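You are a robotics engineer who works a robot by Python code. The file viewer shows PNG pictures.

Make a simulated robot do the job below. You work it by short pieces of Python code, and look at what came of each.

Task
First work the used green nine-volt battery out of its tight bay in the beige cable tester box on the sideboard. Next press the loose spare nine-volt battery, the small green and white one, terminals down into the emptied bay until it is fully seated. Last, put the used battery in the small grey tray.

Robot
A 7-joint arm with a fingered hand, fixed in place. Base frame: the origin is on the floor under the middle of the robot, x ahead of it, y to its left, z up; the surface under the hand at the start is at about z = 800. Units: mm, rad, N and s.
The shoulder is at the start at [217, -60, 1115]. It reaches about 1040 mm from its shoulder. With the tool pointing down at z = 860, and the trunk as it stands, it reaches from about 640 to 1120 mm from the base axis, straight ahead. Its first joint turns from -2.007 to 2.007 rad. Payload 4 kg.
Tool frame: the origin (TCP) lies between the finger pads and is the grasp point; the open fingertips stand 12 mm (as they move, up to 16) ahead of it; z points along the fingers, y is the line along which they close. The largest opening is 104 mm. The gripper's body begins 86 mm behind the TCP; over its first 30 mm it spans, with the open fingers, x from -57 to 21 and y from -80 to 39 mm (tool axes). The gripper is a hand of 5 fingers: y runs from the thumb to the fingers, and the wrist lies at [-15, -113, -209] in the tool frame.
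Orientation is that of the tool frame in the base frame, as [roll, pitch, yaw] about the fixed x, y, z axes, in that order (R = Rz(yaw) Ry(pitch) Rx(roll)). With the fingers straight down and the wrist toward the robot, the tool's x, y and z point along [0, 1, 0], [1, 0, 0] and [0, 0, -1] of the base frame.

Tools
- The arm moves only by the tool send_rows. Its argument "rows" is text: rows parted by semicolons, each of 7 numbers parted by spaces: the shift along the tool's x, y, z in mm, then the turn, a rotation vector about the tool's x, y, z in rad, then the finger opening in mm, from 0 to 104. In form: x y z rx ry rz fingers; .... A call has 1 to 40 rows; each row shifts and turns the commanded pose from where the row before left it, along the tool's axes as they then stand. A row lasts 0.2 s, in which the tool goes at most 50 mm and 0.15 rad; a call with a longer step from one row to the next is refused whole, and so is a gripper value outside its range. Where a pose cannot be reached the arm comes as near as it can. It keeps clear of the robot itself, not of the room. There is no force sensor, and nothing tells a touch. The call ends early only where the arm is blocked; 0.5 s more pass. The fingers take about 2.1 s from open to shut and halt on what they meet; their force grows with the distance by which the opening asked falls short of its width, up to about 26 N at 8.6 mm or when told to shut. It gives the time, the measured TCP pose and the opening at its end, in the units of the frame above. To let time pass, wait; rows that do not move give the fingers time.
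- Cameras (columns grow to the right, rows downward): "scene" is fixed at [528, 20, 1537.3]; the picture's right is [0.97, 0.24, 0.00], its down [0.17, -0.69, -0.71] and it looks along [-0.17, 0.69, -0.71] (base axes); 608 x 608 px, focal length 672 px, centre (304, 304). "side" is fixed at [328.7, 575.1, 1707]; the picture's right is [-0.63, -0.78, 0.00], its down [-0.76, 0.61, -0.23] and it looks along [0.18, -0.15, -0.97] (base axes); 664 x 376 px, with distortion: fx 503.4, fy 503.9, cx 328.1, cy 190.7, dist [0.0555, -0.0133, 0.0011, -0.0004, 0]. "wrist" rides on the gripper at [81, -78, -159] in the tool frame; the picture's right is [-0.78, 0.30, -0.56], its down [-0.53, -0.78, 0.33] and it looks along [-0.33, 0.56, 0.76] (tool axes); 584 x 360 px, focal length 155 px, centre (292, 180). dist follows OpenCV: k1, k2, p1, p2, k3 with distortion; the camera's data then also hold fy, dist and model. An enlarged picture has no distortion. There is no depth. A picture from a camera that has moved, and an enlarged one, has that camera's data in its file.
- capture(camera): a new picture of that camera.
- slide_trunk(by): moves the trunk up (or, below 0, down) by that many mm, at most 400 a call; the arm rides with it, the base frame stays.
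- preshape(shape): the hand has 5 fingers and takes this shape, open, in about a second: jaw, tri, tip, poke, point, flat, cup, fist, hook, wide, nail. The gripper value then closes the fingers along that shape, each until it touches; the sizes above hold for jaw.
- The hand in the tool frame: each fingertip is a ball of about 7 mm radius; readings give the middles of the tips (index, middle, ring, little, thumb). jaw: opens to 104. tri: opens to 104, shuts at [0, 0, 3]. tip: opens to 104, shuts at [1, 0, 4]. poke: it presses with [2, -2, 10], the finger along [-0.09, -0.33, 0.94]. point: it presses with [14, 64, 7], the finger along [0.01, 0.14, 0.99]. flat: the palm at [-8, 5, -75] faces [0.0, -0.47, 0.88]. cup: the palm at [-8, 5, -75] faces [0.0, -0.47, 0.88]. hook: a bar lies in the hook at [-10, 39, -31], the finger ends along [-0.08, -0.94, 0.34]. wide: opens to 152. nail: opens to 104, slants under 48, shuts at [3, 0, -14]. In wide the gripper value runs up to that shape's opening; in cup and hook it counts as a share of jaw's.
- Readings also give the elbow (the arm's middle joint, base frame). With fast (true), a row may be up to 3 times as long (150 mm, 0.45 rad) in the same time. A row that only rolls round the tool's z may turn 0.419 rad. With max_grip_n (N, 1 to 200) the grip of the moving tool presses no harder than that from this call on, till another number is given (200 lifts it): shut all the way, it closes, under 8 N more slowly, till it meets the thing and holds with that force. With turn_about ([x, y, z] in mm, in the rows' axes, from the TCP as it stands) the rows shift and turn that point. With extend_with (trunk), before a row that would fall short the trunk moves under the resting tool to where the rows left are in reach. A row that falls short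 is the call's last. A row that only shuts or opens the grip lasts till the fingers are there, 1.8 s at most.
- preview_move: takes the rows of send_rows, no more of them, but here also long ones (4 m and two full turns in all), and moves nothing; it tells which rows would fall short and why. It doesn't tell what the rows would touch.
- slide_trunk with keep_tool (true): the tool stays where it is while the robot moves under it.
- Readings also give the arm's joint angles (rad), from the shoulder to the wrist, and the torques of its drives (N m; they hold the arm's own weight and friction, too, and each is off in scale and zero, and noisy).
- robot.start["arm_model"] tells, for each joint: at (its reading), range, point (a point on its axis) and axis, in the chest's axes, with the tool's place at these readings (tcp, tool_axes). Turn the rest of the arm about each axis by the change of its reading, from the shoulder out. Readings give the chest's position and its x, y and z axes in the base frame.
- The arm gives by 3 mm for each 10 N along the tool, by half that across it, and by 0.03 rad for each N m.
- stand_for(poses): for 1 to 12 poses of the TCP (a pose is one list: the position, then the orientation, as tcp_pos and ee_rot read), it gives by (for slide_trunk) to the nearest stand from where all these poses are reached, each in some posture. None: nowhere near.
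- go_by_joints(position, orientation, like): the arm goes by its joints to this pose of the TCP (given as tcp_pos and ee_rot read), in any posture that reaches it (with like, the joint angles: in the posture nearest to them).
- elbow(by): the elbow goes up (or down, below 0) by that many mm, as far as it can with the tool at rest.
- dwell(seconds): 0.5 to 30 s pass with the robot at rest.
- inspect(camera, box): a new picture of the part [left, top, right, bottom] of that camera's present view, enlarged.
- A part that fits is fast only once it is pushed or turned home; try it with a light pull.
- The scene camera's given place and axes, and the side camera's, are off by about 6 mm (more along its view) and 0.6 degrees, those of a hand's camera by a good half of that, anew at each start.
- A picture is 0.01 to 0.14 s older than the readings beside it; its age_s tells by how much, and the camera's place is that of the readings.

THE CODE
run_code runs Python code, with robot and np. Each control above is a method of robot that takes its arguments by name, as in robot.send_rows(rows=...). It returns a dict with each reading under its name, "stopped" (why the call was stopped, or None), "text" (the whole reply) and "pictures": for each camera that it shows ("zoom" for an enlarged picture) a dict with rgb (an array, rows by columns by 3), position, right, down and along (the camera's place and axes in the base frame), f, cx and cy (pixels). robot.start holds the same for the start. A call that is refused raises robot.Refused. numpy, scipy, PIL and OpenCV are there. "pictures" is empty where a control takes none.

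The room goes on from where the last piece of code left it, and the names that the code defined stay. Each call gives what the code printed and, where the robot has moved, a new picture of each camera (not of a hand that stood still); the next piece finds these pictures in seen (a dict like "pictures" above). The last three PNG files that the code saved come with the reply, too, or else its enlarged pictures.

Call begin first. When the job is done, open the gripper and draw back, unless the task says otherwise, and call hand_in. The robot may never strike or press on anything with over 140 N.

Request:
begin()

```text
The code runs in /workdir/runs/start0.
t: 0.0
tcp_pos: [548.7, 491.7, 1100.2]
ee_rot: [-3.141, -0.001, 1.571]
gripper_width: 103.7
shape: jaw
fingertips: [[6.4, 58.3, 2.6], [-10.7, 59.0, 4.2], [-27.9, 59.0, 0.3], [-42.9, 56.6, -19.2], [-0.4, -59.8, 2.2]]
joint angles: [-1.035, 0.503, 0.211, 1.618, -0.885, 0.979, 1.705]
joint torques: [-0.42, -31.32, -0.16, -11.39, -0.48, 0.34, -0.28]
elbow: [331.3, 148.7, 1469.5]
trunk travel left (down, up): [-650.0, 260.0]
chest position: [217.3, 1.0, 1114.3]
chest axes: [[1.0, -0.0002, -0.0007], [0.0002, 1.0, -0.0007], [0.0007, 0.0007, 1.0]]
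at 0 s; pictures: scene, wrist, side
```

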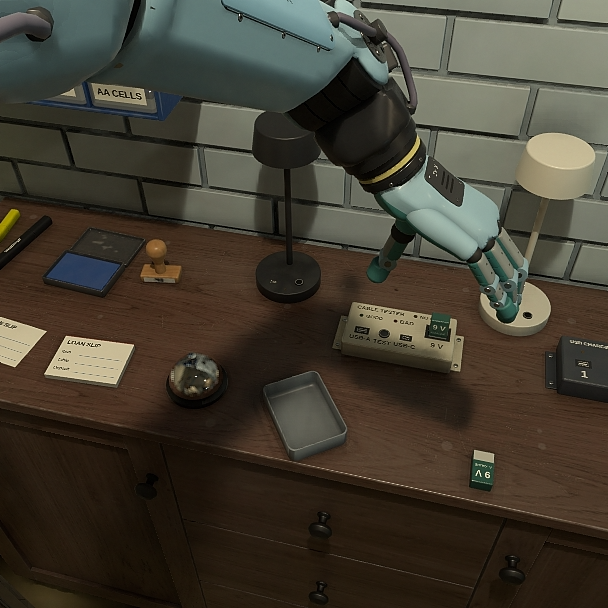

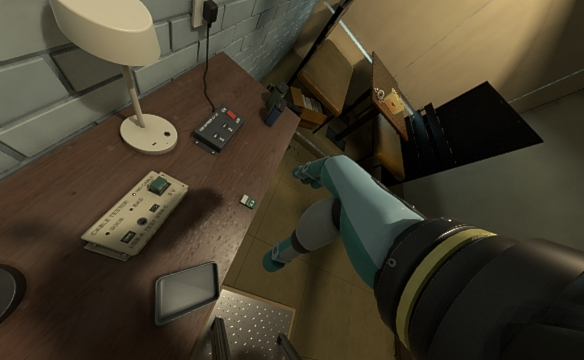

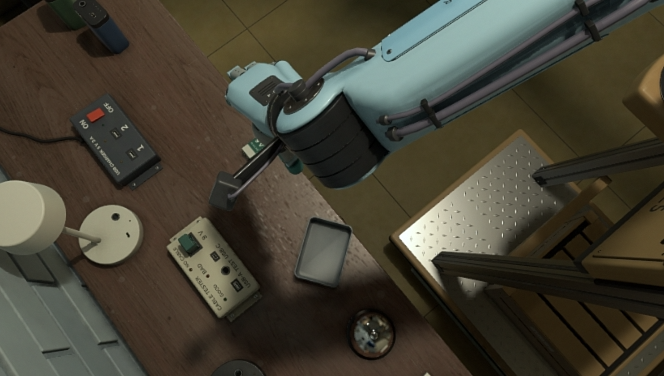

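```python
from PIL import Image
import numpy as np
print(robot.start.keys())
print(robot.start['arm_model'])
for k,v in robot.start['pictures'].items():
    print(k,{a:(b if a!='rgb' else b.shape) for a,b in v.items()})
def zoom(cam,box,name):
    r=robot.inspect(camera=cam,box=box)
    p=r['pictures']['zoom']
    Image.fromarray(p['rgb']).save(name)
    print(name,{a:(b if a!='rgb' else b.shape) for a,b in p.items()})
    return p
z1=zoom('scene',[370,280,480,390],'a.png')
z2=zoom('scene',[430,420,530,520],'b.png')
z3=zoom('side',[150,200,280,330],'c.png')
```

```text
dict_keys(['stopped', 'text', 't', 'tcp_pos', 'ee_rot', 'gripper_width', 'shape', 'fingertips', 'joint angles', 'joint torques', 'elbow', 'trunk travel left (down, up)', 'chest position', 'chest axes', 'pictures', 'arm_model'])
{'at': [-1.03411, 0.50178, 0.21049, 1.61792, -0.88418, 0.97948, 1.70501], 'range': [[-1.95477, 1.95477], [-0.31416, 2.70526], [-2.56563, 2.56563], [0.03491, 2.56563], [-2.86234, 2.86234], [-2.00713, 2.00713], [-3.00197, 3.00197]], 'point': [[-0.7, -60.7, -99.5], [-0.8, -60.7, 0.5], [30.4, -8.2, 112.1], [113.6, 148.1, 353.6], [153.6, 265.3, 326.4], [216.9, 475.8, 195.8], [259.0, 475.9, 140.0]], 'axis': [[0.0007, 0.0007, -1.0], [-0.8594, 0.5113, -0.0003], [0.2453, 0.4128, 0.8772], [-0.9342, 0.3425, 0.1], [0.2473, 0.8235, -0.5105], [-0.7911, -0.1326, -0.5971], [0.6023, 0.0012, -0.7983]], 'slides': [False, False, False, False, False, False, False], 'tcp': [330.5, 491.2, -13.3], 'tool_axes': [[0.0003, 1.0, 0.0017], [1.0, -0.0003, 0.0006], [0.0006, 0.0017, -1.0]]}
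scene {'position': array([ 528. ,   20. , 1537.3]), 'right': array([0.9714, 0.2376, 0.    ]), 'down': array([ 0.168 , -0.6866, -0.7073]), 'along': array([-0.1681,  0.6871, -0.7069]), 'f': 672.2, 'cx': 304.0, 'cy': 304.0, 'age_s': 0.033, 'rgb': (608, 608, 3)}
wrist {'position': array([ 471.5,  573.1, 1258.5]), 'right': array([ 0.2971, -0.7771,  0.5548]), 'down': array([-0.7766, -0.5348, -0.3332]), 'along': array([ 0.5556, -0.3318, -0.7623]), 'f': 155.3, 'cx': 292.0, 'cy': 180.0, 'age_s': 0.035, 'rgb': (360, 584, 3)}
side {'position': array([ 328.7,  575.1, 1707. ]), 'right': array([-0.6297, -0.7768,  0.    ]), 'down': array([-0.7551,  0.6121, -0.2348]), 'along': array([ 0.1824, -0.1479, -0.972 ]), 'f': 503.4, 'cx': 328.1, 'cy': 190.7, 'fy': 503.9, 'dist': array([ 0.0555, -0.0133,  0.0011, -0.0004,  0.    ]), 'model': 'radial', 'age_s': 0.019, 'rgb': (376, 664, 3)}
a.png {'position': array([ 528. ,   20. , 1537.3]), 'right': array([0.9714, 0.2376, 0.    ]), 'down': array([ 0.168 , -0.6866, -0.7073]), 'along': array([-0.1681,  0.6871, -0.7069]), 'f': 3715.7, 'cx': -364.8, 'cy': 132.7, 'age_s': 0.033, 'rgb': (608, 608, 3)}
b.png {'position': array([ 528. ,   20. , 1537.3]), 'right': array([0.9714, 0.2376, 0.    ]), 'down': array([ 0.168 , -0.6866, -0.7073]), 'along': array([-0.1681,  0.6871, -0.7069]), 'f': 4087.3, 'cx': -766.1, 'cy': -705.3, 'age_s': 0.033, 'rgb': (608, 608, 3)}
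c.png {'position': array([ 328.7,  575.1, 1707. ]), 'right': array([-0.6297, -0.7768,  0.    ]), 'down': array([-0.7551,  0.6121, -0.2348]), 'along': array([ 0.1824, -0.1479, -0.972 ]), 'f': 1466.9, 'cx': 659.2, 'cy': -26.7, 'age_s': 0.019, 'rgb': (377, 664, 3)}
at 0 s; pictures: a.png, b.png, c.png
```

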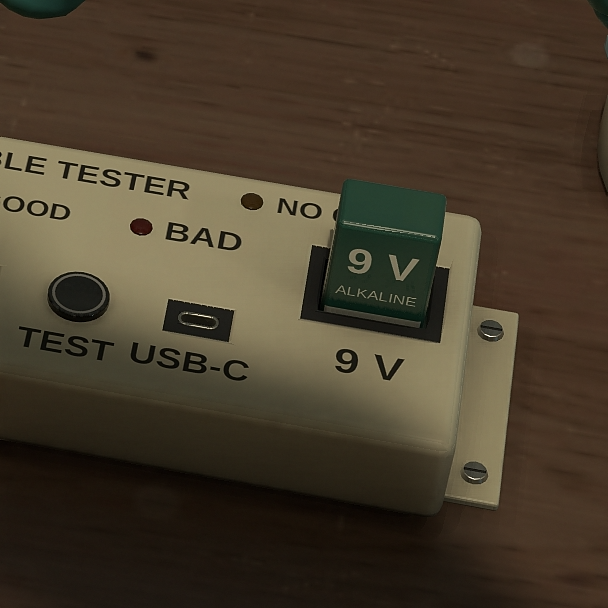

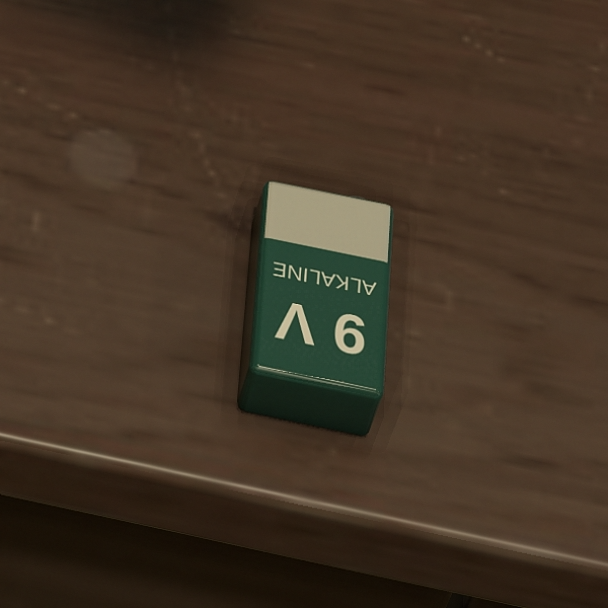

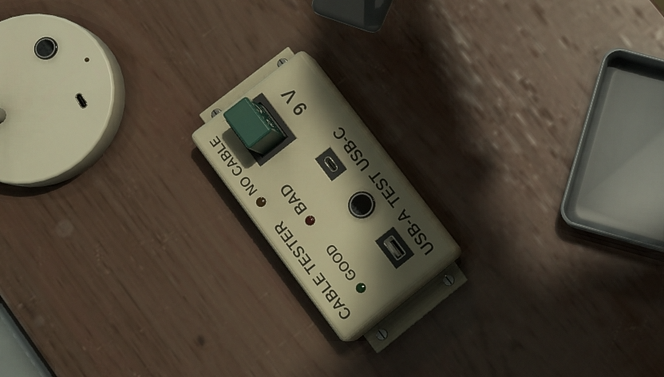

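```python
def zoom(cam,box,name=None,pr=False):
    r=robot.inspect(camera=cam,box=box)
    p=r['pictures']['zoom']
    if name: Image.fromarray(p['rgb']).save(name)
    if pr: print(name,{a:(b if a!='rgb' else b.shape) for a,b in p.items()})
    return p
def ray(p,u,v):
    x=(u-p['cx'])/p['f']; y=(v-p['cy'])/p.get('fy',p['f'])
    if 'dist' in p and p['dist'] is not None:
        import cv2
        K=np.array([[p['f'],0,p['cx']],[0,p.get('fy',p['f']),p['cy']],[0,0,1]])
        x,y=cv2.undistortPoints(np.array([[[u,v]]],float),K,np.array(p['dist'],float))[0,0]
    d=np.array(p['along'])+x*np.array(p['right'])+y*np.array(p['down'])
    return np.array(p['position'],float),d/np.linalg.norm(d)
def onz(p,u,v,z):
    o,d=ray(p,u,v); return o+d*(z-o[2])/d[2]
def tri(*obs):
    A=np.zeros((3,3));b=np.zeros(3);R=[]
    for p,u,v in obs:
        o,d=ray(p,u,v);M=np.eye(3)-np.outer(d,d);A+=M;b+=M@o;R.append((o,M))
    X=np.linalg.solve(A,b)
    return X.round(1),[round(float(np.linalg.norm(M@(X-o))),1) for o,M in R]
def proj(p,X):
    d=np.array(X,float)-p['position']
    z=d@p['along']
    return np.stack([p['cx']+p['f']*(d@p['right'])/z,p['cy']+p.get('fy',p['f'])*(d@p['down'])/z],-1)
np.set_printoptions(suppress=True,precision=3,linewidth=150)
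z4=zoom('side',[160,215,240,275],'a.png',True)
z5=zoom('side',[215,120,295,180],'b.png',True)
z6=zoom('wrist',[110,150,280,250],'c.png',True)
```

```text
a.png {'position': array([ 328.7,  575.1, 1707. ]), 'right': array([-0.63 , -0.777,  0.   ]), 'down': array([-0.755,  0.612, -0.235]), 'along': array([ 0.182, -0.148, -0.972]), 'f': 3169.4, 'cx': 1133.8, 'cy': -151.6, 'age_s': 0.019, 'rgb': (377, 664, 3)}
b.png {'position': array([ 328.7,  575.1, 1707. ]), 'right': array([-0.63 , -0.777,  0.   ]), 'down': array([-0.755,  0.612, -0.235]), 'along': array([ 0.182, -0.148, -0.972]), 'f': 3165.2, 'cx': 790.3, 'cy': 443.6, 'age_s': 0.019, 'rgb': (377, 664, 3)}
c.png {'position': array([ 471.5,  573.1, 1258.5]), 'right': array([ 0.297, -0.777,  0.555]), 'down': array([-0.777, -0.535, -0.333]), 'along': array([ 0.556, -0.332, -0.762]), 'f': 533.6, 'cx': 625.2, 'cy': 111.3, 'age_s': 0.035, 'rgb': (360, 584, 3)}
at 0 s; pictures: a.png, b.png, c.png
```

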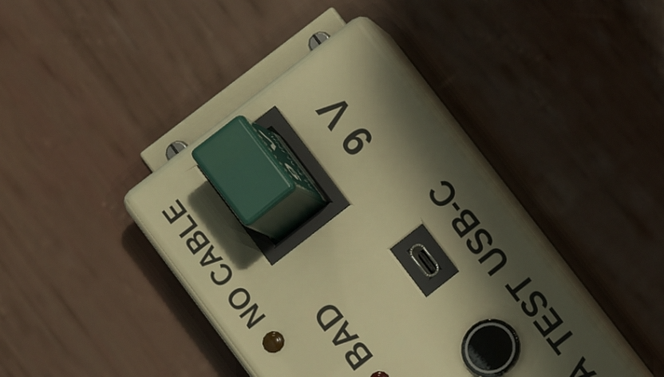

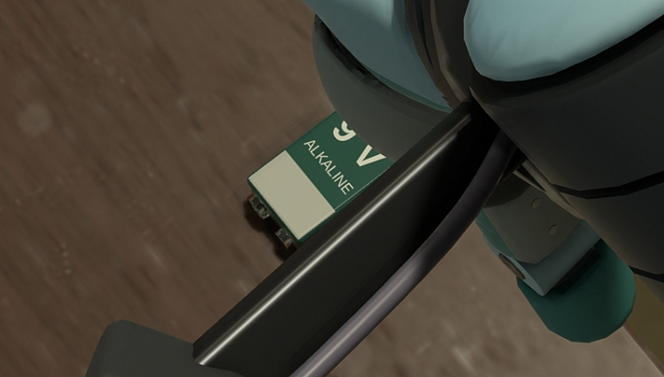

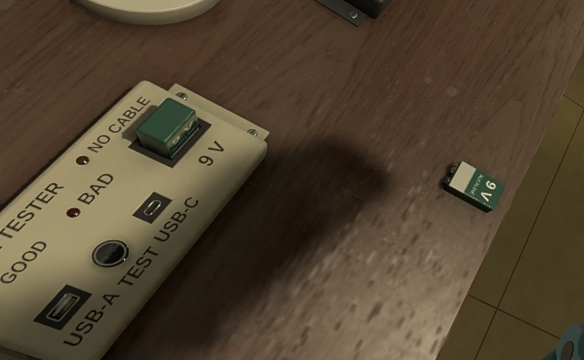

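```python
F={'screwN':[(474,472),(319,41),(253,132)],'screwF':[(490,329),(176,150),(183,96)],'led':[(252,201),(273,341),(82,160)],'usbc':[(199,321),(424,260),(152,208)],
'tBL':[(343,179),(245,226),(136,128)],'tBR':[(446,194),(192,153),(167,96)],'tFR':[(442,238),(241,115),(196,111)],'tFL':[(337,223),(295,186),(165,143)],
'fFL':[(301,318),(350,204),(171,167)],'fFR':[(441,342),(275,106),(211,124)],'fBL':[(311,245),(272,265),(129,146)]}
for k,v in F.items():
    print(k,tri((z1,*v[0]),(z4,*v[1]),(z6,*v[2])),tri((z1,*v[0]),(z4,*v[1])),tri((z1,*v[0]),(z6,*v[2])))
print('spare')
print(tri((z2,392,205),(z5,247,180),(z6,462,161)))
print(tri((z2,387,262),(z5,285,150),(z6,476,169)))
for u,v in [(268,182),(392,205),(382,393),(254,367)]: print(onz(z2,u,v,817))
for u,v in [(238,408),(368,436)]: print(onz(z2,u,v,800))
```

```text
screwN (array([592.4, 649.5, 821.9]), [2.7, 6.6, 5.2]) (array([593.7, 654.2, 818. ]), [3.9, 3.9]) (array([589.2, 643.2, 828.2]), [0.1, 0.1])
screwF (array([592.4, 697.9, 821.9]), [2.6, 7.3, 6.7]) (array([593.7, 703.7, 818.3]), [3.8, 3.8]) (array([588.6, 688.5, 831.9]), [0.4, 0.4])
led (array([527. , 704.1, 846.9]), [2.7, 6.5, 6.3]) (array([527.5, 709.5, 843.8]), [3.3, 3.3]) (array([524.9, 694.2, 857.6]), [0.5, 0.5])
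usbc (array([519.2, 660.1, 846.9]), [2.5, 6.1, 5.4]) (array([519.7, 665.1, 843. ]), [3.3, 3.3]) (array([517.4, 653. , 854.5]), [0.6, 0.6])
tBL (array([548.7, 687.7, 876.9]), [3.1, 6.6, 6.0]) (array([549.1, 693. , 873.8]), [3.7, 3.7]) (array([546. , 678.5, 886.5]), [0.7, 0.7])
tBR (array([573. , 687.9, 877.2]), [2.2, 6.2, 5.8]) (array([574. , 692.8, 874.6]), [3.2, 3.2]) (array([569.9, 679.7, 885.6]), [0.5, 0.5])
tFR (array([572.9, 671.7, 878.2]), [1.8, 6.4, 6.1]) (array([574.2, 676.9, 875. ]), [3.0, 3.0]) (array([569.9, 663.8, 886.2]), [0.7, 0.7])
tFL (array([548.5, 671.5, 877.9]), [2.8, 6.6, 5.7]) (array([549.3, 676.6, 874.6]), [3.7, 3.7]) (array([545.9, 663.6, 886. ]), [0.4, 0.4])
fFL (array([543.8, 667.1, 847. ]), [2.5, 6.0, 5.1]) (array([544.5, 671.7, 843.6]), [3.3, 3.3]) (array([541.6, 660.2, 854.3]), [0.5, 0.5])
fFR (array([578.1, 667.3, 846.8]), [2.0, 6.3, 5.5]) (array([579.4, 672. , 843.6]), [3.3, 3.3]) (array([575.2, 660.4, 853.9]), [0.4, 0.4])
fBL (array([543.9, 692.3, 847. ]), [2.9, 6.6, 6.3]) (array([544.3, 697.9, 843.5]), [3.5, 3.5]) (array([541.4, 682.8, 857.3]), [0.7, 0.7])
spare
(array([648. , 511.8, 832.3]), [2.3, 5.8, 3.7])
(array([647.9, 498.1, 832.8]), [2.6, 5.9, 3.4])
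[623.548 520.736 817.   ]
[648.452 521.217 817.   ]
[648.38 477.21 817.  ]
[623.572 477.034 817.   ]
[623.321 477.724 800.   ]
[648.936 477.598 800.   ]
at 0 s; pictures: none, as the robot has not moved
```

```python
S=robot.start['pictures']
print('beige base',tri((S['scene'],515,305),(S['side'],110,235),(S['wrist'],149,132)))
print('beige shade',tri((S['scene'],558,150),(S['side'],15,215)))
print('black base',onz(S['scene'],289,272,835))
o,d=ray(S['scene'],286,122); b=onz(S['scene'],289,272,835); print('black shade top',o+d*(b[1]-o[1])/d[1])
print('tray',[onz(S['scene'],u,v,835).round(0) for u,v in [(263,385),(317,371),(347,430),(294,455)]])
print('bell',onz(S['scene'],197,380,835))
print('edge',[onz(S['scene'],u,v,815).round(0) for u,v in [(0,410),(300,470),(600,535)]])
print('charger',[onz(S['scene'],u,v,815).round(0) for u,v in [(546,352),(545,388)]])
for sh in ['tri','tip','nail','poke','jaw']:
    r=robot.preshape(shape=sh)
    print(sh,r['gripper_width'],r['fingertips'])
print(r['text'])
```

```text
beige base (array([667.4, 782.1, 826.4]), [2.2, 5.7, 5.9])
beige shade (array([ 663.3,  799.3, 1083.9]), [1.8, 1.8])
black base [321.686 765.336 835.   ]
black shade top [ 321.938  765.336 1094.042]
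tray [array([344., 543., 835.]), array([408., 583., 835.]), array([466., 500., 835.]), array([411., 449., 835.])]
bell [256.912 530.213 835.   ]
edge [array([ 15., 436., 815.]), array([420., 443., 815.]), array([769., 443., 815.])]
charger [array([713., 710., 815.]), array([711., 643., 815.])]
tri 102.1 [[7.9, 58.4, 3.2], [-9.5, 58.7, 4.6], [-25.3, -8.0, -50.0], [-35.8, -10.6, -55.2], [-0.4, -59.8, 2.2]]
tip 100.1 [[1.0, 55.0, 3.9], [-9.0, -3.2, -42.9], [-25.3, -7.8, -55.6], [-37.8, -8.0, -61.6], [-0.4, -59.8, 2.2]]
nail 104.0 [[1.2, 59.5, 1.9], [-9.1, -3.5, -46.8], [-24.7, -6.3, -54.4], [-37.8, -8.0, -61.6], [0.7, -59.9, 2.2]]
poke 0.0 [[1.8, 6.8, 5.3], [-10.2, -3.1, -44.9], [-25.9, -7.1, -50.8], [-37.4, -9.1, -56.6], [10.1, -0.4, -38.4]]
jaw 93.0 [[4.9, 53.5, 3.4], [-10.8, 52.2, 4.8], [-28.2, 52.0, 2.2], [-43.3, 48.4, -14.2], [-0.2, -56.4, 2.7]]
t: 5.2
tcp_pos: [548.6, 491.9, 1099.8]
ee_rot: [-3.139, -0.001, 1.571]
gripper_width: 93.0
shape: jaw
fingertips: [[4.9, 53.5, 3.4], [-10.8, 52.2, 4.8], [-28.2, 52.0, 2.2], [-43.3, 48.4, -14.2], [-0.2, -56.4, 2.7]]
joint angles: [-1.033, 0.503, 0.211, 1.618, -0.883, 0.979, 1.703]
joint torques: [-0.45, -31.58, -0.22, -11.64, -0.48, 0.42, -0.28]
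elbow: [331.3, 148.7, 1469.5]
trunk travel left (down, up): [-650.0, 260.0]
chest position: [217.3, 1.0, 1114.3]
chest axes: [[1.0, 0.0, -0.0007], [0.0, 1.0, -0.0007], [0.0007, 0.0007, 1.0]]
at 5 s; pictures: scene, wrist, side
```

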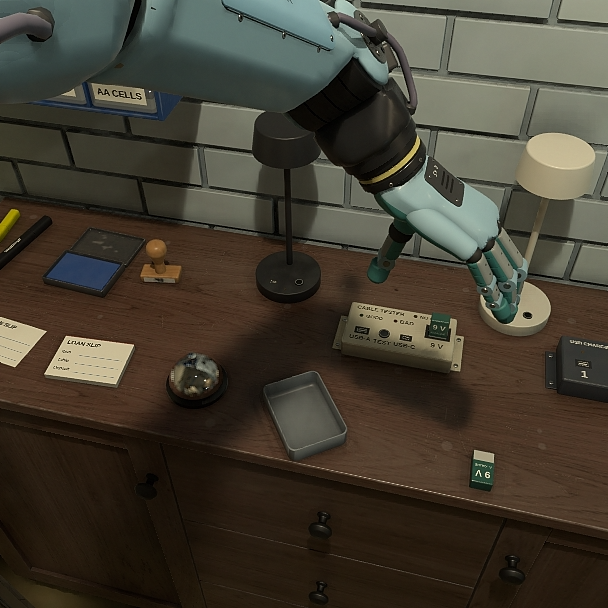

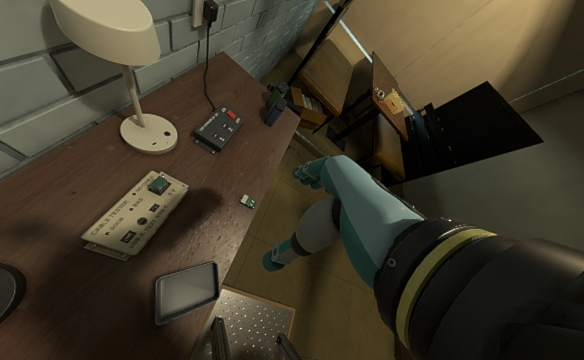

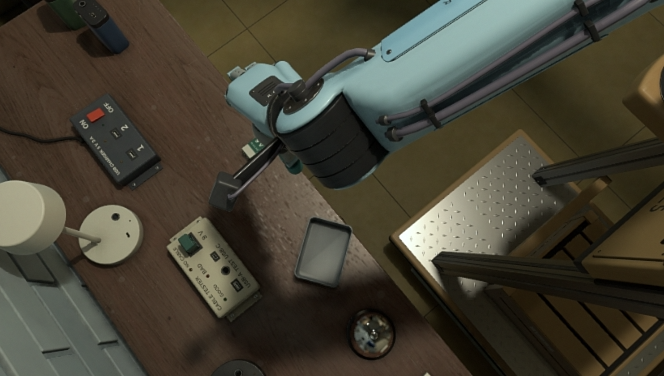

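```python
from scipy.spatial.transform import Rotation as Rot
import cv2
def Rof(r): return Rot.from_euler('xyz',r['ee_rot']).as_matrix()
R0=np.array([[0,1,0],[1,0,0],[0,0,-1.]])  # columns: tool x,y,z
def rz(a): return Rot.from_euler('z',a,degrees=True).as_matrix()
def rx(a): return Rot.from_euler('x',a,degrees=True).as_matrix()
def ry(a): return Rot.from_euler('y',a,degrees=True).as_matrix()
CMD={'p':np.array([548.7,491.7,1100.1]),'R':R0.copy(),'g':104.}
LAST={}
def mkrows(way,step=30,rstep=0.12):
    p=CMD['p'].copy();R=CMD['R'].copy();g=CMD['g'];rows=[];poses=[]
    for (P,Q,G) in way:
        P=p.copy() if P is None else np.array(P,float); Q=R.copy() if Q is None else Q; G=g if G is None else G
        rv=Rot.from_matrix(R.T@Q).as_rotvec()
        n=max(1,int(np.ceil(max(np.linalg.norm(P-p)/step,np.linalg.norm(rv)/rstep)-1e-9)))
        dp=(P-p)/n; dR=Rot.from_rotvec(rv/n).as_matrix()
        for i in range(n):
            rows.append(list(R.T@dp)+list(rv/n)+[G])
            p=p+dp;R=R@dR;poses.append((p.copy(),R.copy(),G))
        g=G
    return rows,poses
def fmt(rows): return '; '.join(' '.join('%.5f'%v for v in r) for r in rows)
def show(r):
    e=np.array(r['tcp_pos'])-CMD['p']; er=Rot.from_matrix(Rof(r)@CMD['R'].T).as_rotvec()
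    print('t',r['t'],'tcp',r['tcp_pos'],'err',e.round(1),'rot err',er.round(3),'w',r['gripper_width'],'stop',r['stopped'])
def path(way,step=30,rstep=0.12,quiet=False,**kw):
    rows,poses=mkrows(way,step,rstep)
    for i in range(0,len(rows),40):
        r=robot.send_rows(rows=fmt(rows[i:i+40]),**kw)
        p,R,g=poses[min(i+39,len(rows)-1)]
        CMD.update(p=p,R=R,g=g); LAST.clear(); LAST.update(r)
        if r['stopped']:
            print('STOPPED',r['text']); break
    if not quiet: show(r)
    return r
def go(P=None,Q=None,G=None,**kw): return path([(P,Q,G)],**kw)
def prev(way):
    rows,poses=mkrows(way,step=1000,rstep=3)
    r=robot.preview_move(rows=fmt(rows)); print(r['text']); return r
prev([([560,600,1000],R0,104),([560,680,950],R0,104),([560,680,865],R0,104)])
prev([([560,600,1000],rz(90)@R0,104),([560,680,950],None,104),([560,680,865],None,104)])
r=go([560,560,1000],R0,104)
print(r['text']); print(r['pictures'].keys())
```

```text
every row is in reach
fingertips at the last pose, as now bent (base frame): [[618.0, 686.0, 863.0], [619.0, 669.0, 862.0], [620.0, 652.0, 866.0], [614.0, 638.0, 884.0], [501.0, 680.0, 865.0]]
every row is in reach
fingertips at the last pose, as now bent (base frame): [[554.0, 738.0, 863.0], [571.0, 739.0, 862.0], [588.0, 740.0, 866.0], [602.0, 734.0, 884.0], [560.0, 621.0, 865.0]]
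t 10.0 tcp [560.5, 559.3, 1002.6] err [ 0.5 -0.7  2.6] rot err [0.001 0.003 0.   ] w 95.0 stop None
t: 10.0
tcp_pos: [560.5, 559.3, 1002.6]
ee_rot: [-3.139, -0.001, 1.571]
gripper_width: 95.0
shape: jaw
fingertips: [[6.1, 58.2, 3.2], [-10.9, 58.7, 4.0], [-28.2, 59.5, -0.2], [-41.7, 53.6, -18.2], [0.5, -59.0, 1.6]]
joint angles: [-1.103, 0.752, 0.166, 1.447, -0.941, 0.937, 1.791]
joint torques: [-0.74, -37.38, -0.02, -10.72, -0.38, 0.52, -0.3]
elbow: [354.6, 226.3, 1401.2]
joints allow a turn about the tool's z of: [1.396, -3.316]
trunk travel left (down, up): [-650.0, 260.0]
chest position: [217.3, 1.2, 1114.3]
chest axes: [[1.0, 0.0, -0.0007], [0.0, 1.0, -0.0008], [0.0007, 0.0008, 1.0]]
dict_keys([])
at 10 s; pictures: scene, wrist, side
```

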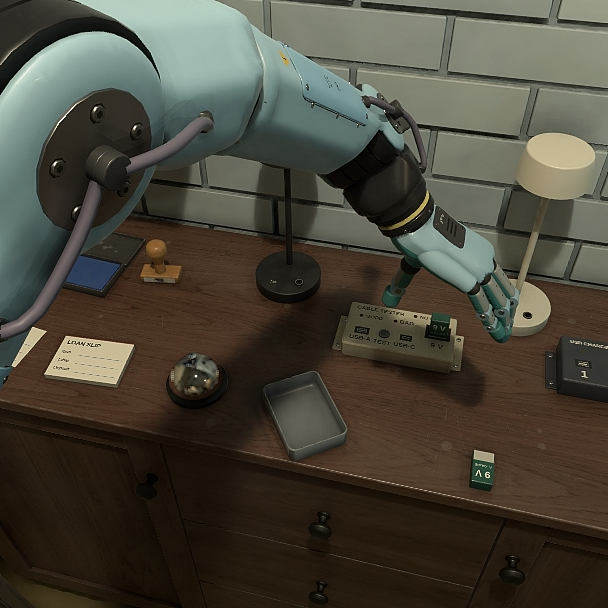

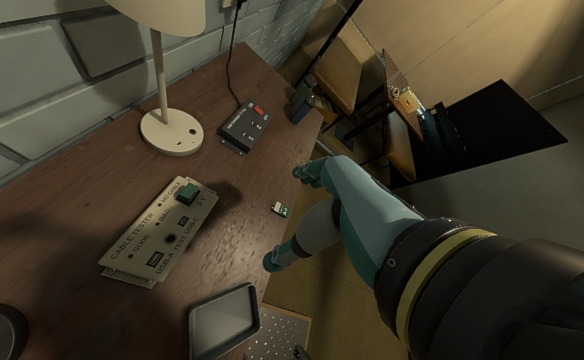

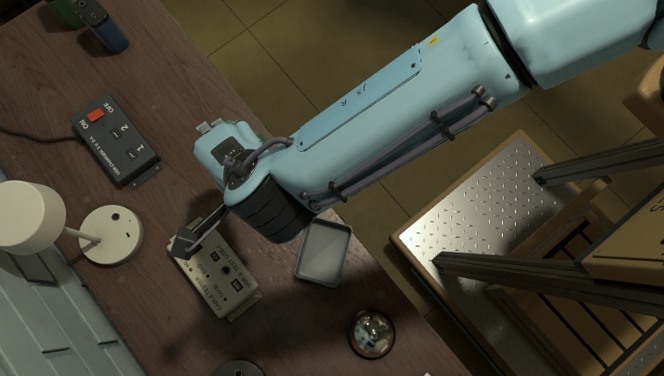

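```python
SZ={'wrist':(584,360),'scene':(608,608),'side':(664,376)}
CAMPOS=np.array([81,-78,-159.])
def look(cam,X,half,name=None):
    """enlarged picture round base point X; half = half size in mm"""
    c=robot.capture(camera=cam); p=c['pictures'][cam]
    X=np.array(X,float); uv=proj(p,X); dist=(X-p['position'])@p['along']
    h=half*p['f']/dist; W,H=SZ[cam]; hw=h*W/H
    h=max(h,H/12); hw=max(hw,W/12)
    h=min(h,H/2);hw=min(hw,W/2)
    u=np.clip(uv[0],hw,W-hw); v=np.clip(uv[1],h,H-h)
    r=robot.inspect(camera=cam,box=[int(round(u-hw)),int(round(v-h)),int(round(u+hw)),int(round(v+h))])
    z=r['pictures']['zoom']; z['cam']=cam
    z['tcp']=np.array(r.get('tcp_pos',LAST.get('tcp_pos'))); z['R']=Rof(r if 'ee_rot' in r else LAST)
    z['tips']=r.get('fingertips',LAST.get('fingertips'))
    if name: Image.fromarray(z['rgb']).save(name)
    return z
r=robot.dwell(seconds=1); show(r); LAST.update(r)
print(robot.capture(camera='wrist').keys())
V=[]
TC=[520,675,847]; SP=[636,497,825]
def grab():
    a=look('wrist',TC,90); b=look('wrist',SP,60); V.append((a,b))
grab()
go([560,600,940],R0); robot.dwell(seconds=0.5); grab()
go([500,600,960],rz(45)@R0); robot.dwell(seconds=0.5); grab()
go([520,620,960],rz(90)@R0); robot.dwell(seconds=0.5); grab()
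Image.fromarray(np.vstack([np.hstack([a['rgb'],b['rgb']]) for a,b in V])).save('a.png')
```

```text
t 13.2 tcp [560.5, 559.3, 1002.6] err [ 0.5 -0.7  2.6] rot err [0.001 0.003 0.   ] w 95.0 stop None
dict_keys(['stopped', 'text', 'taken', 'pictures'])
t 16.2 tcp [560.4, 599.7, 942.4] err [ 0.4 -0.3  2.4] rot err [-0.001  0.003  0.001] w 95.0 stop None
t 20.6 tcp [500.4, 601.3, 964.3] err [0.4 1.3 4.3] rot err [-0.004 -0.     0.001] w 95.0 stop None
t 24.8 tcp [519.5, 619.9, 960.4] err [-0.5 -0.1  0.4] rot err [-0.003 -0.002  0.005] w 95.0 stop None
at 27 s; pictures: scene, wrist, side, a.png
```

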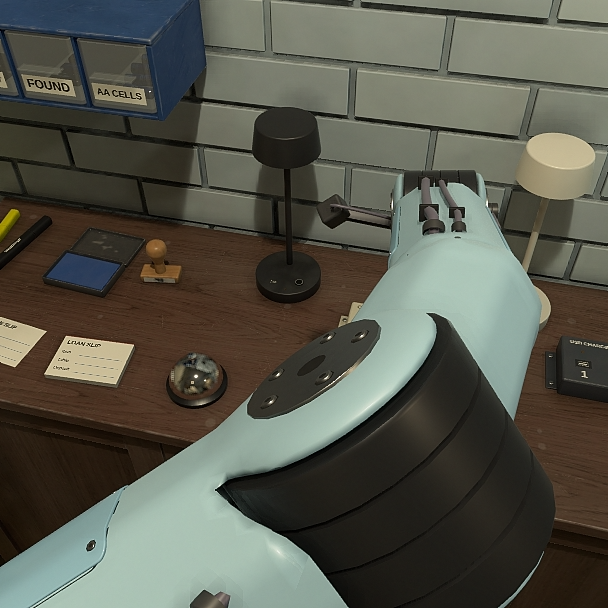

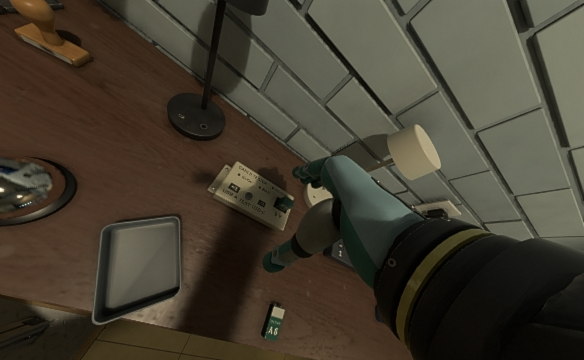

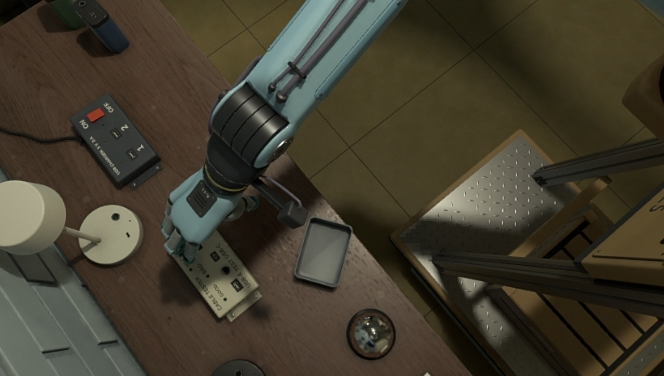

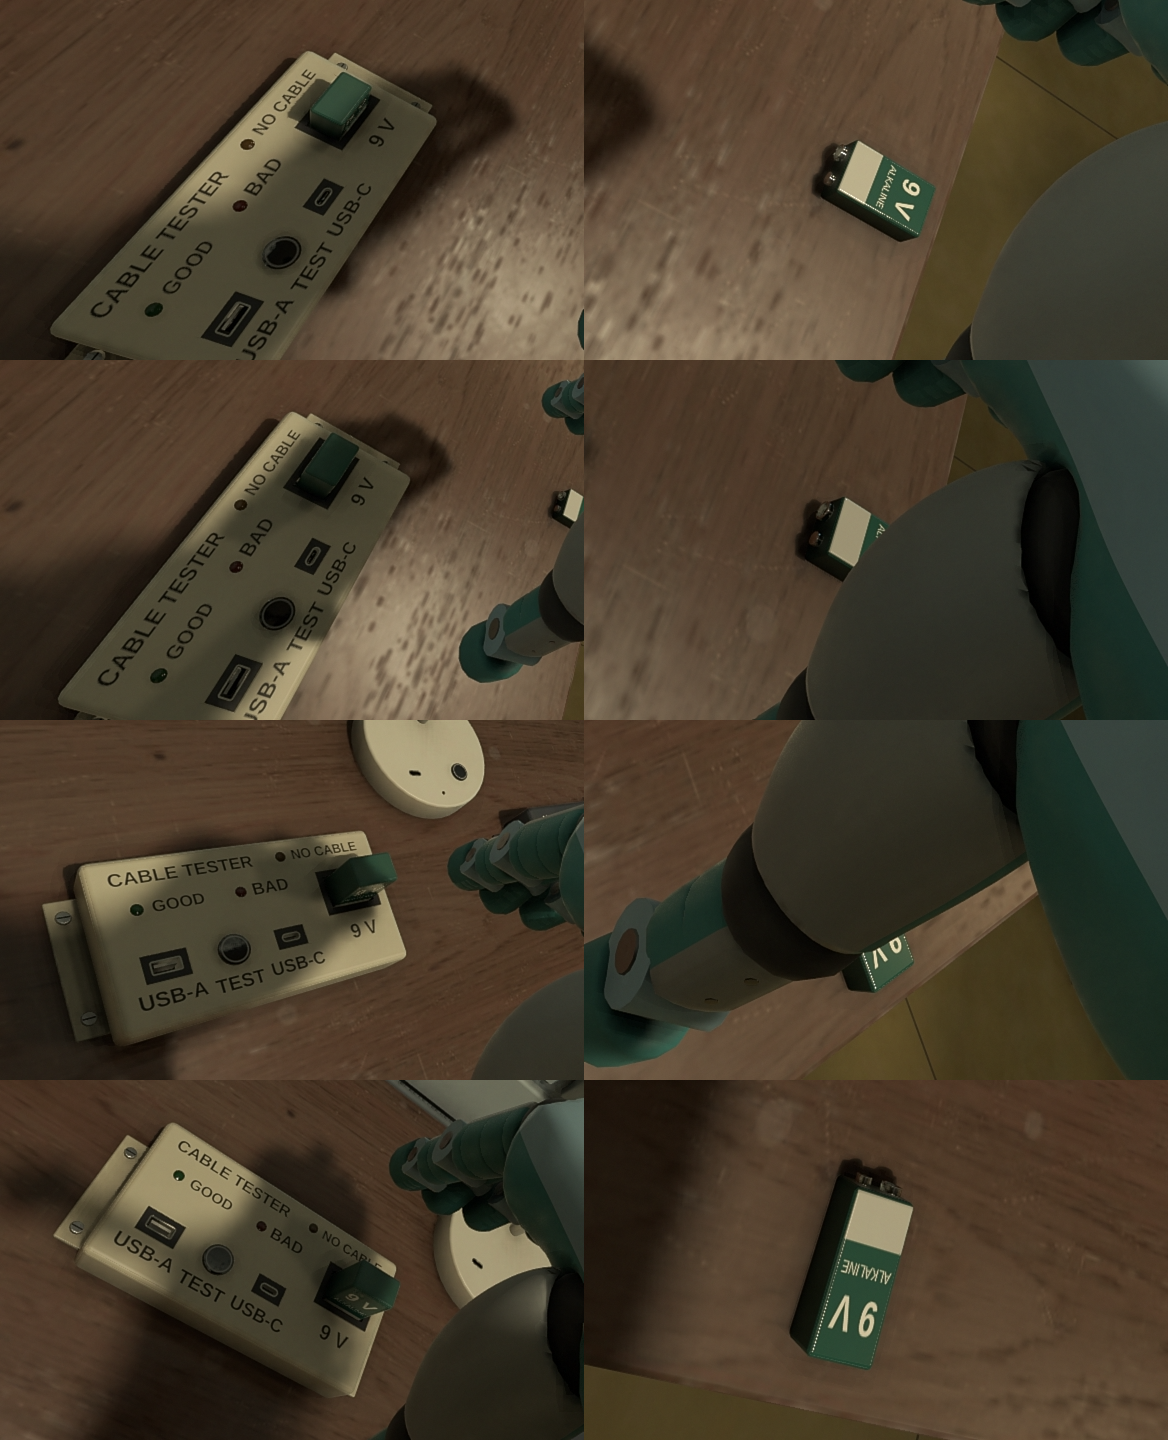

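```python
go([580,520,930],rz(70)@R0); robot.dwell(seconds=0.5); grab()
go([600,470,950],rz(0)@R0); robot.dwell(seconds=0.5); grab()
go([640,440,1000],rz(-15)@R0); robot.dwell(seconds=0.5); grab()
sc=(look('scene',TC,100),look('scene',SP,60))
sd=(look('side',TC,100),look('side',SP,60))
def rect(p,x0,x1,y0,y1,z,s=4):
    xs=np.arange(x0,x1,1/s); ys=np.arange(y1,y0,-1/s)
    X,Y=np.meshgrid(xs,ys); uv=proj(p,np.stack([X,Y,np.full_like(X,z)],-1)).astype(np.float32)
    return cv2.remap(p['rgb'],uv[...,0]-0.5,uv[...,1]-0.5,cv2.INTER_CUBIC)
ALL=V+[sc,sd]
ims=[rect(a,420,610,620,740,847,2) for a,b in ALL]
im2=[rect(b,590,680,440,560,832,2) for a,b in ALL]
ims=[np.hstack([a,b]) for a,b in zip(ims,im2)]
Image.fromarray(np.vstack([np.hstack(ims[i:i+3]) for i in (0,3,6)])).save('a.png')
```

```text
t 30.6 tcp [579.2, 522.6, 931.6] err [-0.8  2.6  1.6] rot err [-0.     0.004 -0.001] w 95.0 stop None
t 35.5 tcp [599.6, 470.7, 950.2] err [-0.4  0.7  0.2] rot err [0.003 0.002 0.004] w 95.0 stop None
t 38.9 tcp [640.1, 439.6, 1001.2] err [ 0.1 -0.4  1.2] rot err [ 0.004  0.005 -0.001] w 95.0 stop None
at 44 s; pictures: scene, wrist, side, a.png
```

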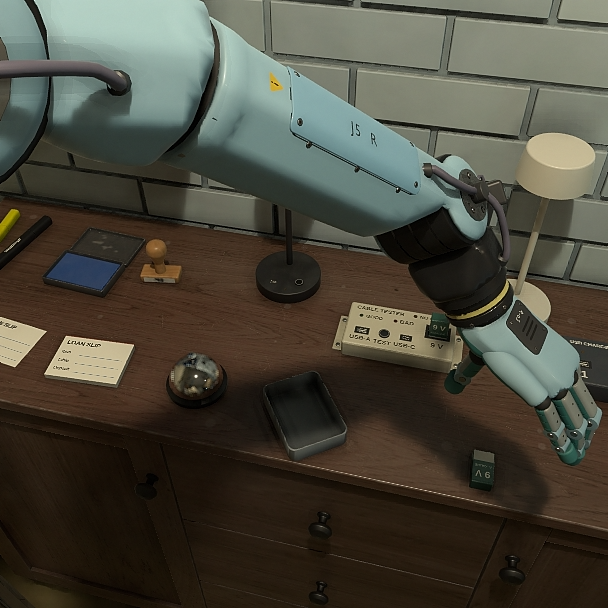

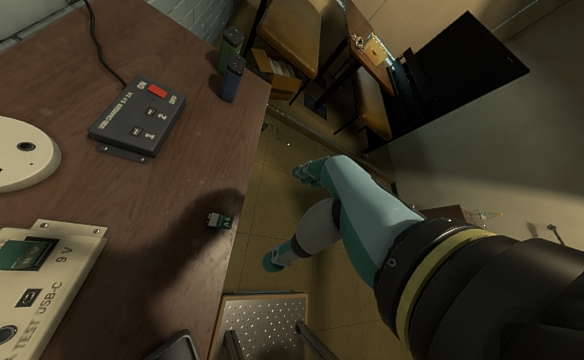

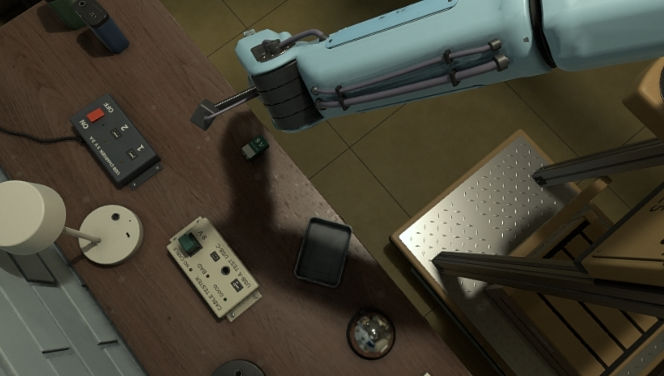

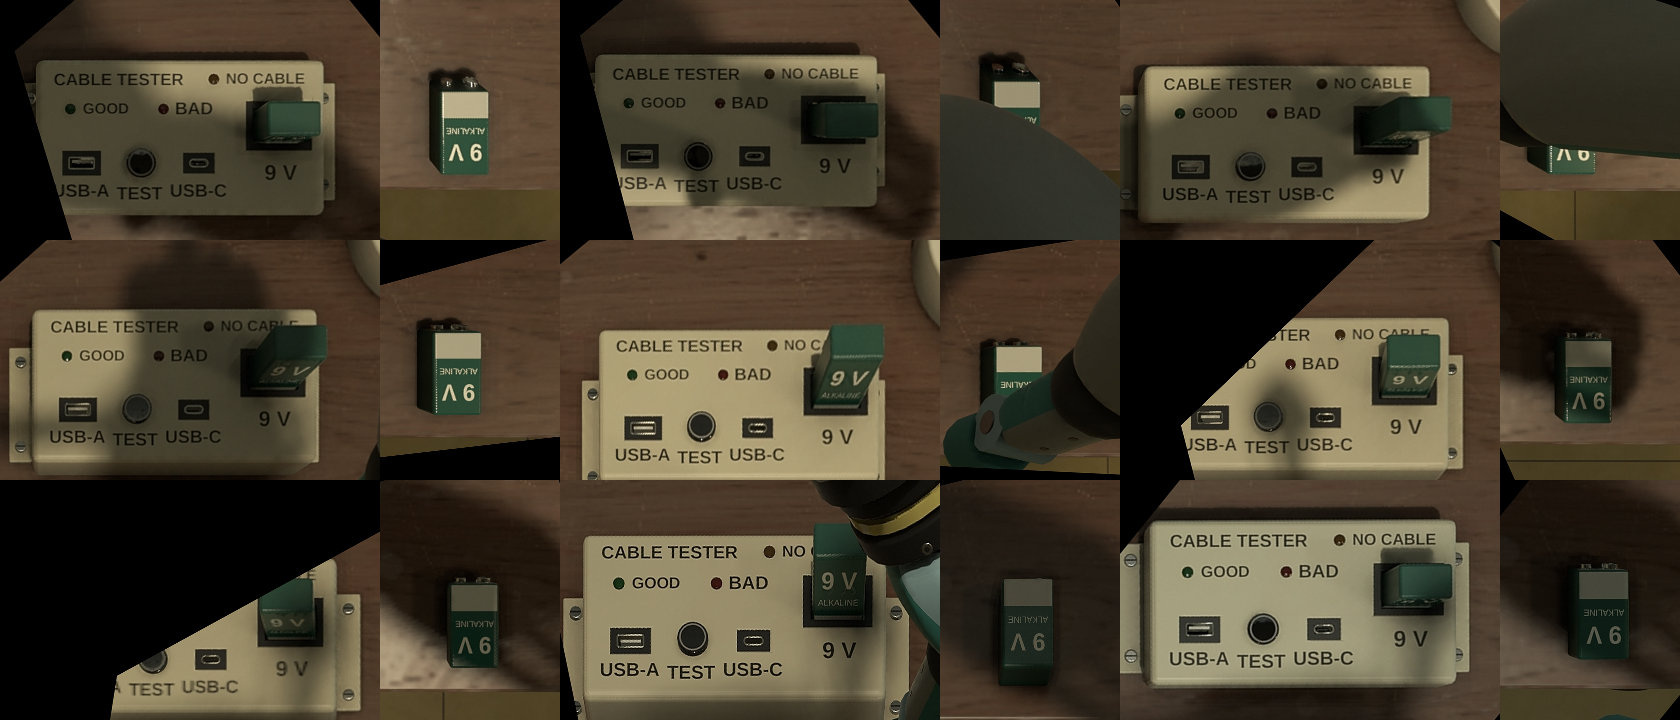

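```python
from scipy.optimize import least_squares
LM={'CABLE':(458.5,710,847,14,6),'TESTER':(496,710,847,16,6),'GOOD':(472.5,694.5,847,13,6),'BAD':(519,694.5,847,11,6),'USBA':(459,650.5,847,15,6),'TEST':(490.5,649.5,847,13,6),'USBC':(521.5,650.5,847,15,6),'9V':(565.5,660.5,847,10,6),'NO':(542,710,847,8,6),'s9V':(641,482,832,10,6),'sALK':(641,494,832,11,3.5)}
def hp(im):
    g=np.log(cv2.cvtColor(im,cv2.COLOR_RGB2GRAY).astype(np.float32)+8)
    return cv2.GaussianBlur(g,(0,0),1.0)-cv2.GaussianBlur(g,(0,0),8)
def match(pref,p,X,hx,hy,Xg=None,srch=16,s=4):
    x,y,z=X; Xg=X if Xg is None else Xg
    m=6
    T=hp(rect(pref,x-hx-m,x+hx+m,y-hy-m,y+hy+m,z,s))[m*s:-m*s,m*s:-m*s]
    I=hp(rect(p,Xg[0]-hx-srch,Xg[0]+hx+srch,Xg[1]-hy-srch,Xg[1]+hy+srch,Xg[2],s))
    C=cv2.matchTemplate(I,T,cv2.TM_CCOEFF_NORMED); j,i=np.unravel_index(np.argmax(C),C.shape)
    if not(0<i<C.shape[1]-1 and 0<j<C.shape[0]-1): return None,0
    di=0.5*(C[j,i-1]-C[j,i+1])/(C[j,i-1]-2*C[j,i]+C[j,i+1]); dj=0.5*(C[j-1,i]-C[j+1,i])/(C[j-1,i]-2*C[j,i]+C[j+1,i])
    Xm=np.array([Xg[0]-srch+(i+di)/s,Xg[1]+srch-(j+dj)/s,Xg[2]])
    return proj(p,Xm),C[j,i]
obs=[]
for vi,pair in enumerate(ALL):
    out=[]
    for li,(k,(x,y,z,hx,hy)) in enumerate(LM.items()):
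        w=1 if k[0]=='s' else 0
        uv,c=match(sd[w],pair[w],(x,y,z),hx,hy)
        out.append('%s %.2f'%(k,c))
        if c>0.72: obs.append((vi,w,li,uv))
    print(vi,out)
def corr(p,d):
    """apply a mount error d (3 shifts, 3 turns, in the camera's axes)"""
    M=np.stack([p['right'],p['down'],p['along']],1).astype(float)
    q=dict(p); q['position']=np.array(p['position'])+M@d[:3]; M2=M@Rot.from_rotvec(d[3:]).as_matrix()
    q['right'],q['down'],q['along']=M2.T
    return q
NL=len(LM); nv=len(V)
def unpack(x): return {'wrist':x[:6],'scene':x[6:12],'side':x[12:18]},x[18:18+3*NL].reshape(-1,3),x[18+3*NL:].reshape(-1,6)
def res(x):
    D,P,E=unpack(x); r=[]
    for vi,w,li,uv in obs:
        p=ALL[vi][w]; d=D[p['cam']]+(E[vi] if vi<nv else 0); q=corr(p,d)
        dist=(P[li]-q['position'])@q['along']
        r+=list((proj(q,P[li])-uv)*dist/p['f']/0.2)
    r+=list(D['wrist']/np.array([3]*3+[.006]*3))+list(D['scene']/np.array([5,5,8]+[.01]*3))+list(D['side']/np.array([5,5,8]+[.01]*3))
    r+=list((E/np.array([.3]*3+[.0015]*3)).ravel())
    return np.array(r)
x0=np.r_[np.zeros(18),np.array([v[:3] for v in LM.values()]).ravel(),np.zeros(6*nv)]
sol=least_squares(res,x0,loss='soft_l1',x_scale='jac')
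D,P,E=unpack(sol.x); print(D); print(dict(zip(LM,P.round(1).tolist()))); print(E)
print('rms',np.sqrt(np.mean(sol.fun[:2*len(obs)]**2))*0.2, np.abs(sol.fun[:2*len(obs)]).max()*.2)
cov=np.linalg.inv(sol.jac.T@sol.jac); print(np.sqrt(np.diag(cov))[:18+3*NL])
```

```text
0 ['CABLE 0.74', 'TESTER 0.68', 'GOOD 0.73', 'BAD 0.79', 'USBA 0.60', 'TEST 0.80', 'USBC 0.72', '9V 0.85', 'NO 0.89', 's9V 0.90', 'sALK 0.72']
1 ['CABLE 0.61', 'TESTER 0.55', 'GOOD 0.60', 'BAD 0.70', 'USBA 0.32', 'TEST 0.68', 'USBC 0.59', '9V 0.77', 'NO 0.82', 's9V 0.23', 'sALK 0.45']
2 ['CABLE 0.64', 'TESTER 0.57', 'GOOD 0.61', 'BAD 0.74', 'USBA 0.59', 'TEST 0.72', 'USBC 0.65', '9V 0.81', 'NO 0.85', 's9V 0.58', 'sALK 0.37']
3 ['CABLE 0.64', 'TESTER 0.54', 'GOOD 0.62', 'BAD 0.72', 'USBA 0.59', 'TEST 0.70', 'USBC 0.62', '9V 0.79', 'NO 0.85', 's9V 0.85', 'sALK 0.70']
4 ['CABLE 0.30', 'TESTER 0.33', 'GOOD 0.45', 'BAD 0.39', 'USBA 0.24', 'TEST 0.22', 'USBC 0.20', '9V 0.34', 'NO 0.27', 's9V 0.00', 'sALK 0.62']
5 ['CABLE 0.00', 'TESTER 0.53', 'GOOD 1.00', 'BAD 0.00', 'USBA 0.45', 'TEST 0.72', 'USBC 0.62', '9V 0.78', 'NO 0.27', 's9V 0.84', 'sALK 0.71']
6 ['CABLE 0.00', 'TESTER 0.00', 'GOOD 0.00', 'BAD 0.30', 'USBA 0.71', 'TEST 0.76', 'USBC 0.71', '9V 0.82', 'NO 0.15', 's9V 0.88', 'sALK 0.79']
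7 ['CABLE 0.96', 'TESTER 0.97', 'GOOD 0.95', 'BAD 0.98', 'USBA 0.97', 'TEST 0.98', 'USBC 0.96', '9V 0.98', 'NO 0.96', 's9V 0.98', 'sALK 0.94']
8 ['CABLE 1.00', 'TESTER 1.00', 'GOOD 1.00', 'BAD 1.00', 'USBA 1.00', 'TEST 1.00', 'USBC 1.00', '9V 1.00', 'NO 1.00', 's9V 1.00', 'sALK 1.00']
{'wrist': array([-3.255, -1.531, -2.039, -0.002, -0.   , -0.004]), 'scene': array([ 0.709,  0.078, -0.617, -0.014, -0.   , -0.002]), 'side': array([ 0.071, -5.439, 11.48 , -0.01 ,  0.006, -0.002])}
{'CABLE': [455.7, 707.9, 824.4], 'TESTER': [493.6, 707.8, 824.6], 'GOOD': [466.8, 682.6, 871.2], 'BAD': [516.8, 692.0, 824.9], 'USBA': [456.1, 647.4, 825.2], 'TEST': [488.0, 646.5, 825.0], 'USBC': [519.2, 647.5, 825.3], '9V': [563.6, 657.6, 825.1], 'NO': [540.0, 707.6, 824.9], 's9V': [638.4, 477.6, 813.2], 'sALK': [638.4, 489.7, 813.2]}
[[-0.017  0.2    0.073 -0.     0.    -0.   ]
 [ 0.211 -0.134  0.082  0.001  0.003  0.   ]
 [-0.036 -0.105 -0.043  0.001 -0.     0.   ]
 [ 0.032  0.009 -0.061 -0.     0.    -0.   ]
 [-0.    -0.     0.     0.     0.     0.   ]
 [-0.189  0.153  0.099 -0.002 -0.    -0.001]
 [-0.013 -0.111 -0.187 -0.    -0.001  0.001]]
rms 2.7352732383360814 25.632021473068097
[2.302 1.446 2.942 0.003 0.003 0.003 3.781 4.31  3.763 0.005 0.004 0.004 4.155 5.839 4.284 0.006 0.005 0.004 0.803 0.913 4.15  0.796 0.924 4.175
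 0.883 1.066 4.279 0.754 0.846 4.135 0.677 0.757 4.017 0.635 0.696 4.06  0.657 0.711 4.057 0.714 0.766 4.092 0.812 0.908 4.177 0.764 0.713 4.1
 0.759 0.711 4.122]
at 44 s; pictures: none, as the robot has not moved
```

```python
def C(p): return corr(p,D[p['cam']])
for it in range(2):
    P[2]=[470,692,825] if it==0 else P[2]
    obs=[]
    for vi,pair in enumerate(ALL):
        out=[]
        for li,(k,(x,y,z,hx,hy)) in enumerate(LM.items()):
            w=1 if k[0]=='s' else 0
            q=C(pair[w]); uv0=proj(q,P[li]); H,W=q['rgb'].shape[:2]
            if not(10<uv0[0]<W-10 and 10<uv0[1]<H-10): continue
            uv,c=match(C(sd[w]),q,P[li],hx,hy,srch=5)
            out.append('%s %.2f'%(k,c))
            if c>0.8 and uv is not None: obs.append((vi,w,li,uv))
        if it: print(vi,out)
    x0=np.r_[D['wrist'],D['scene'],D['side'],P.ravel(),np.zeros(6*nv)]
    sol=least_squares(res,x0,loss='soft_l1',x_scale='jac')
    D,P,E=unpack(sol.x)
print(D); print(dict(zip(LM,P.round(1).tolist()))); print(E)
print('rms',np.sqrt(np.mean(sol.fun[:2*len(obs)]**2))*0.2, np.abs(sol.fun[:2*len(obs)]).max()*.2)
cov=np.linalg.inv(sol.jac.T@sol.jac); print(np.sqrt(np.diag(cov))[:18+3*NL])
for z,cname in [(z1,'scene'),(z2,'scene'),(z3,'side'),(z4,'side'),(z5,'side'),(z6,'wrist')]: z['cam']=cname
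for k,v in F.items():
    print(k,tri((C(z1),*v[0]),(C(z4),*v[1]),(C(z6),*v[2])))
print(tri((C(z2),392,205),(C(z5),247,180),(C(z6),462,161)))
```

```text
0 ['CABLE 0.98', 'TESTER 0.97', 'GOOD 0.98', 'BAD 0.98', 'USBA 0.82', 'TEST 0.98', 'USBC 0.99', '9V 0.99', 'NO 0.97', 's9V 0.97', 'sALK 0.85']
1 ['CABLE 0.98', 'TESTER 0.99', 'GOOD 0.98', 'BAD 0.98', 'USBA 0.53', 'TEST 0.97', 'USBC 0.98', '9V 0.98', 'NO 0.97', 's9V 0.15', 'sALK 0.43']
2 ['CABLE 0.97', 'TESTER 0.97', 'GOOD 0.97', 'BAD 0.97', 'USBA 0.99', 'TEST 0.99', 'USBC 0.99', '9V 0.98', 'NO 0.95', 's9V 0.66', 'sALK 0.26']
3 ['CABLE 0.97', 'TESTER 0.96', 'GOOD 0.97', 'BAD 0.97', 'USBA 0.97', 'TEST 0.97', 'USBC 0.96', '9V 0.96', 'NO 0.95', 's9V 0.99', 'sALK 0.95']
4 ['CABLE 0.97', 'TESTER 0.96', 'GOOD 0.98', 'BAD 0.95', 'USBA 0.98', 'TEST 0.98', 'USBC 0.97', '9V 0.98', 'NO 0.95', 's9V 0.00', 'sALK 0.74']
5 ['BAD 0.98', 'USBA 0.74', 'TEST 0.98', 'USBC 0.98', '9V 0.98', 'NO 0.97', 's9V 0.98', 'sALK 0.91']
6 ['TEST 0.93', 'USBC 0.93', '9V 0.92', 's9V 0.98', 'sALK 0.95']
7 ['CABLE 0.98', 'TESTER 0.98', 'GOOD 0.99', 'BAD 0.98', 'USBA 0.99', 'TEST 0.98', 'USBC 0.98', '9V 0.98', 'NO 0.98', 's9V 0.99', 'sALK 0.95']
8 ['CABLE 1.00', 'TESTER 1.00', 'GOOD 1.00', 'BAD 1.00', 'USBA 1.00', 'TEST 1.00', 'USBC 1.00', '9V 1.00', 'NO 1.00', 's9V 1.00', 'sALK 1.00']
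{'wrist': array([-1.874, -2.137, -3.135, -0.002, -0.001, -0.002]), 'scene': array([ 2.675,  4.279, -3.832, -0.009, -0.002, -0.001]), 'side': array([ 1.036,  0.846,  8.034, -0.003,  0.006,  0.001])}
{'CABLE': [455.9, 708.8, 824.6], 'TESTER': [494.0, 708.6, 824.8], 'GOOD': [470.3, 692.9, 824.8], 'BAD': [517.2, 692.7, 825.0], 'USBA': [456.2, 648.2, 825.0], 'TEST': [488.2, 647.2, 825.0], 'USBC': [519.6, 648.1, 825.1], '9V': [564.1, 658.1, 825.2], 'NO': [540.6, 708.3, 825.0], 's9V': [639.2, 477.1, 812.9], 'sALK': [639.2, 489.3, 812.9]}
[[-0.152  0.13   0.134 -0.001 -0.    -0.   ]
 [ 0.118 -0.155  0.133  0.002  0.001  0.   ]
 [-0.13  -0.1   -0.116  0.001 -0.002  0.   ]
 [ 0.01   0.027 -0.141 -0.001 -0.    -0.   ]
 [ 0.248 -0.076 -0.013  0.001  0.003  0.   ]
 [-0.109  0.459  0.115 -0.002 -0.001 -0.002]
 [ 0.031 -0.116 -0.138  0.    -0.     0.001]]
rms 0.02910031385121983 0.08586415883846234
[2.251 1.413 3.007 0.002 0.002 0.003 3.403 4.414 3.532 0.004 0.004 0.004 3.989 3.77  4.173 0.004 0.004 0.003 0.745 0.767 4.112 0.709 0.755 4.115
 0.693 0.714 4.098 0.662 0.711 4.103 0.62  0.611 4.063 0.581 0.594 4.073 0.565 0.598 4.077 0.594 0.65  4.093 0.701 0.764 4.12  0.59  0.599 4.122
 0.582 0.591 4.122]
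screwN (array([595.3, 652. , 799.7]), [0.5, 0.4, 0.4])
screwF (array([595.2, 701.6, 800.1]), [0.4, 0.7, 0.7])
led (array([528. , 708.2, 825.7]), [0.1, 0.3, 0.1])
usbc (array([520. , 663.1, 825.1]), [0.1, 0.3, 0.4])
tBL (array([550.4, 691.3, 856.8]), [0.9, 0.3, 0.8])
tBR (array([575.3, 691.4, 857.4]), [0.0, 0.3, 0.3])
tFR (array([575.3, 674.8, 858.1]), [0.4, 0.4, 0.4])
tFL (array([550.3, 674.8, 857.6]), [0.6, 0.4, 0.4])
fFL (array([545.4, 670.2, 825.5]), [0.1, 0.1, 0.2])
fFR (array([580.6, 670.3, 825.6]), [0.2, 0.1, 0.1])
fBL (array([545.4, 696.1, 825.7]), [0.6, 0.4, 0.8])
(array([652.1, 510.1, 812.4]), [0.3, 0.4, 0.3])
at 44 s; pictures: none, as the robot has not moved
```

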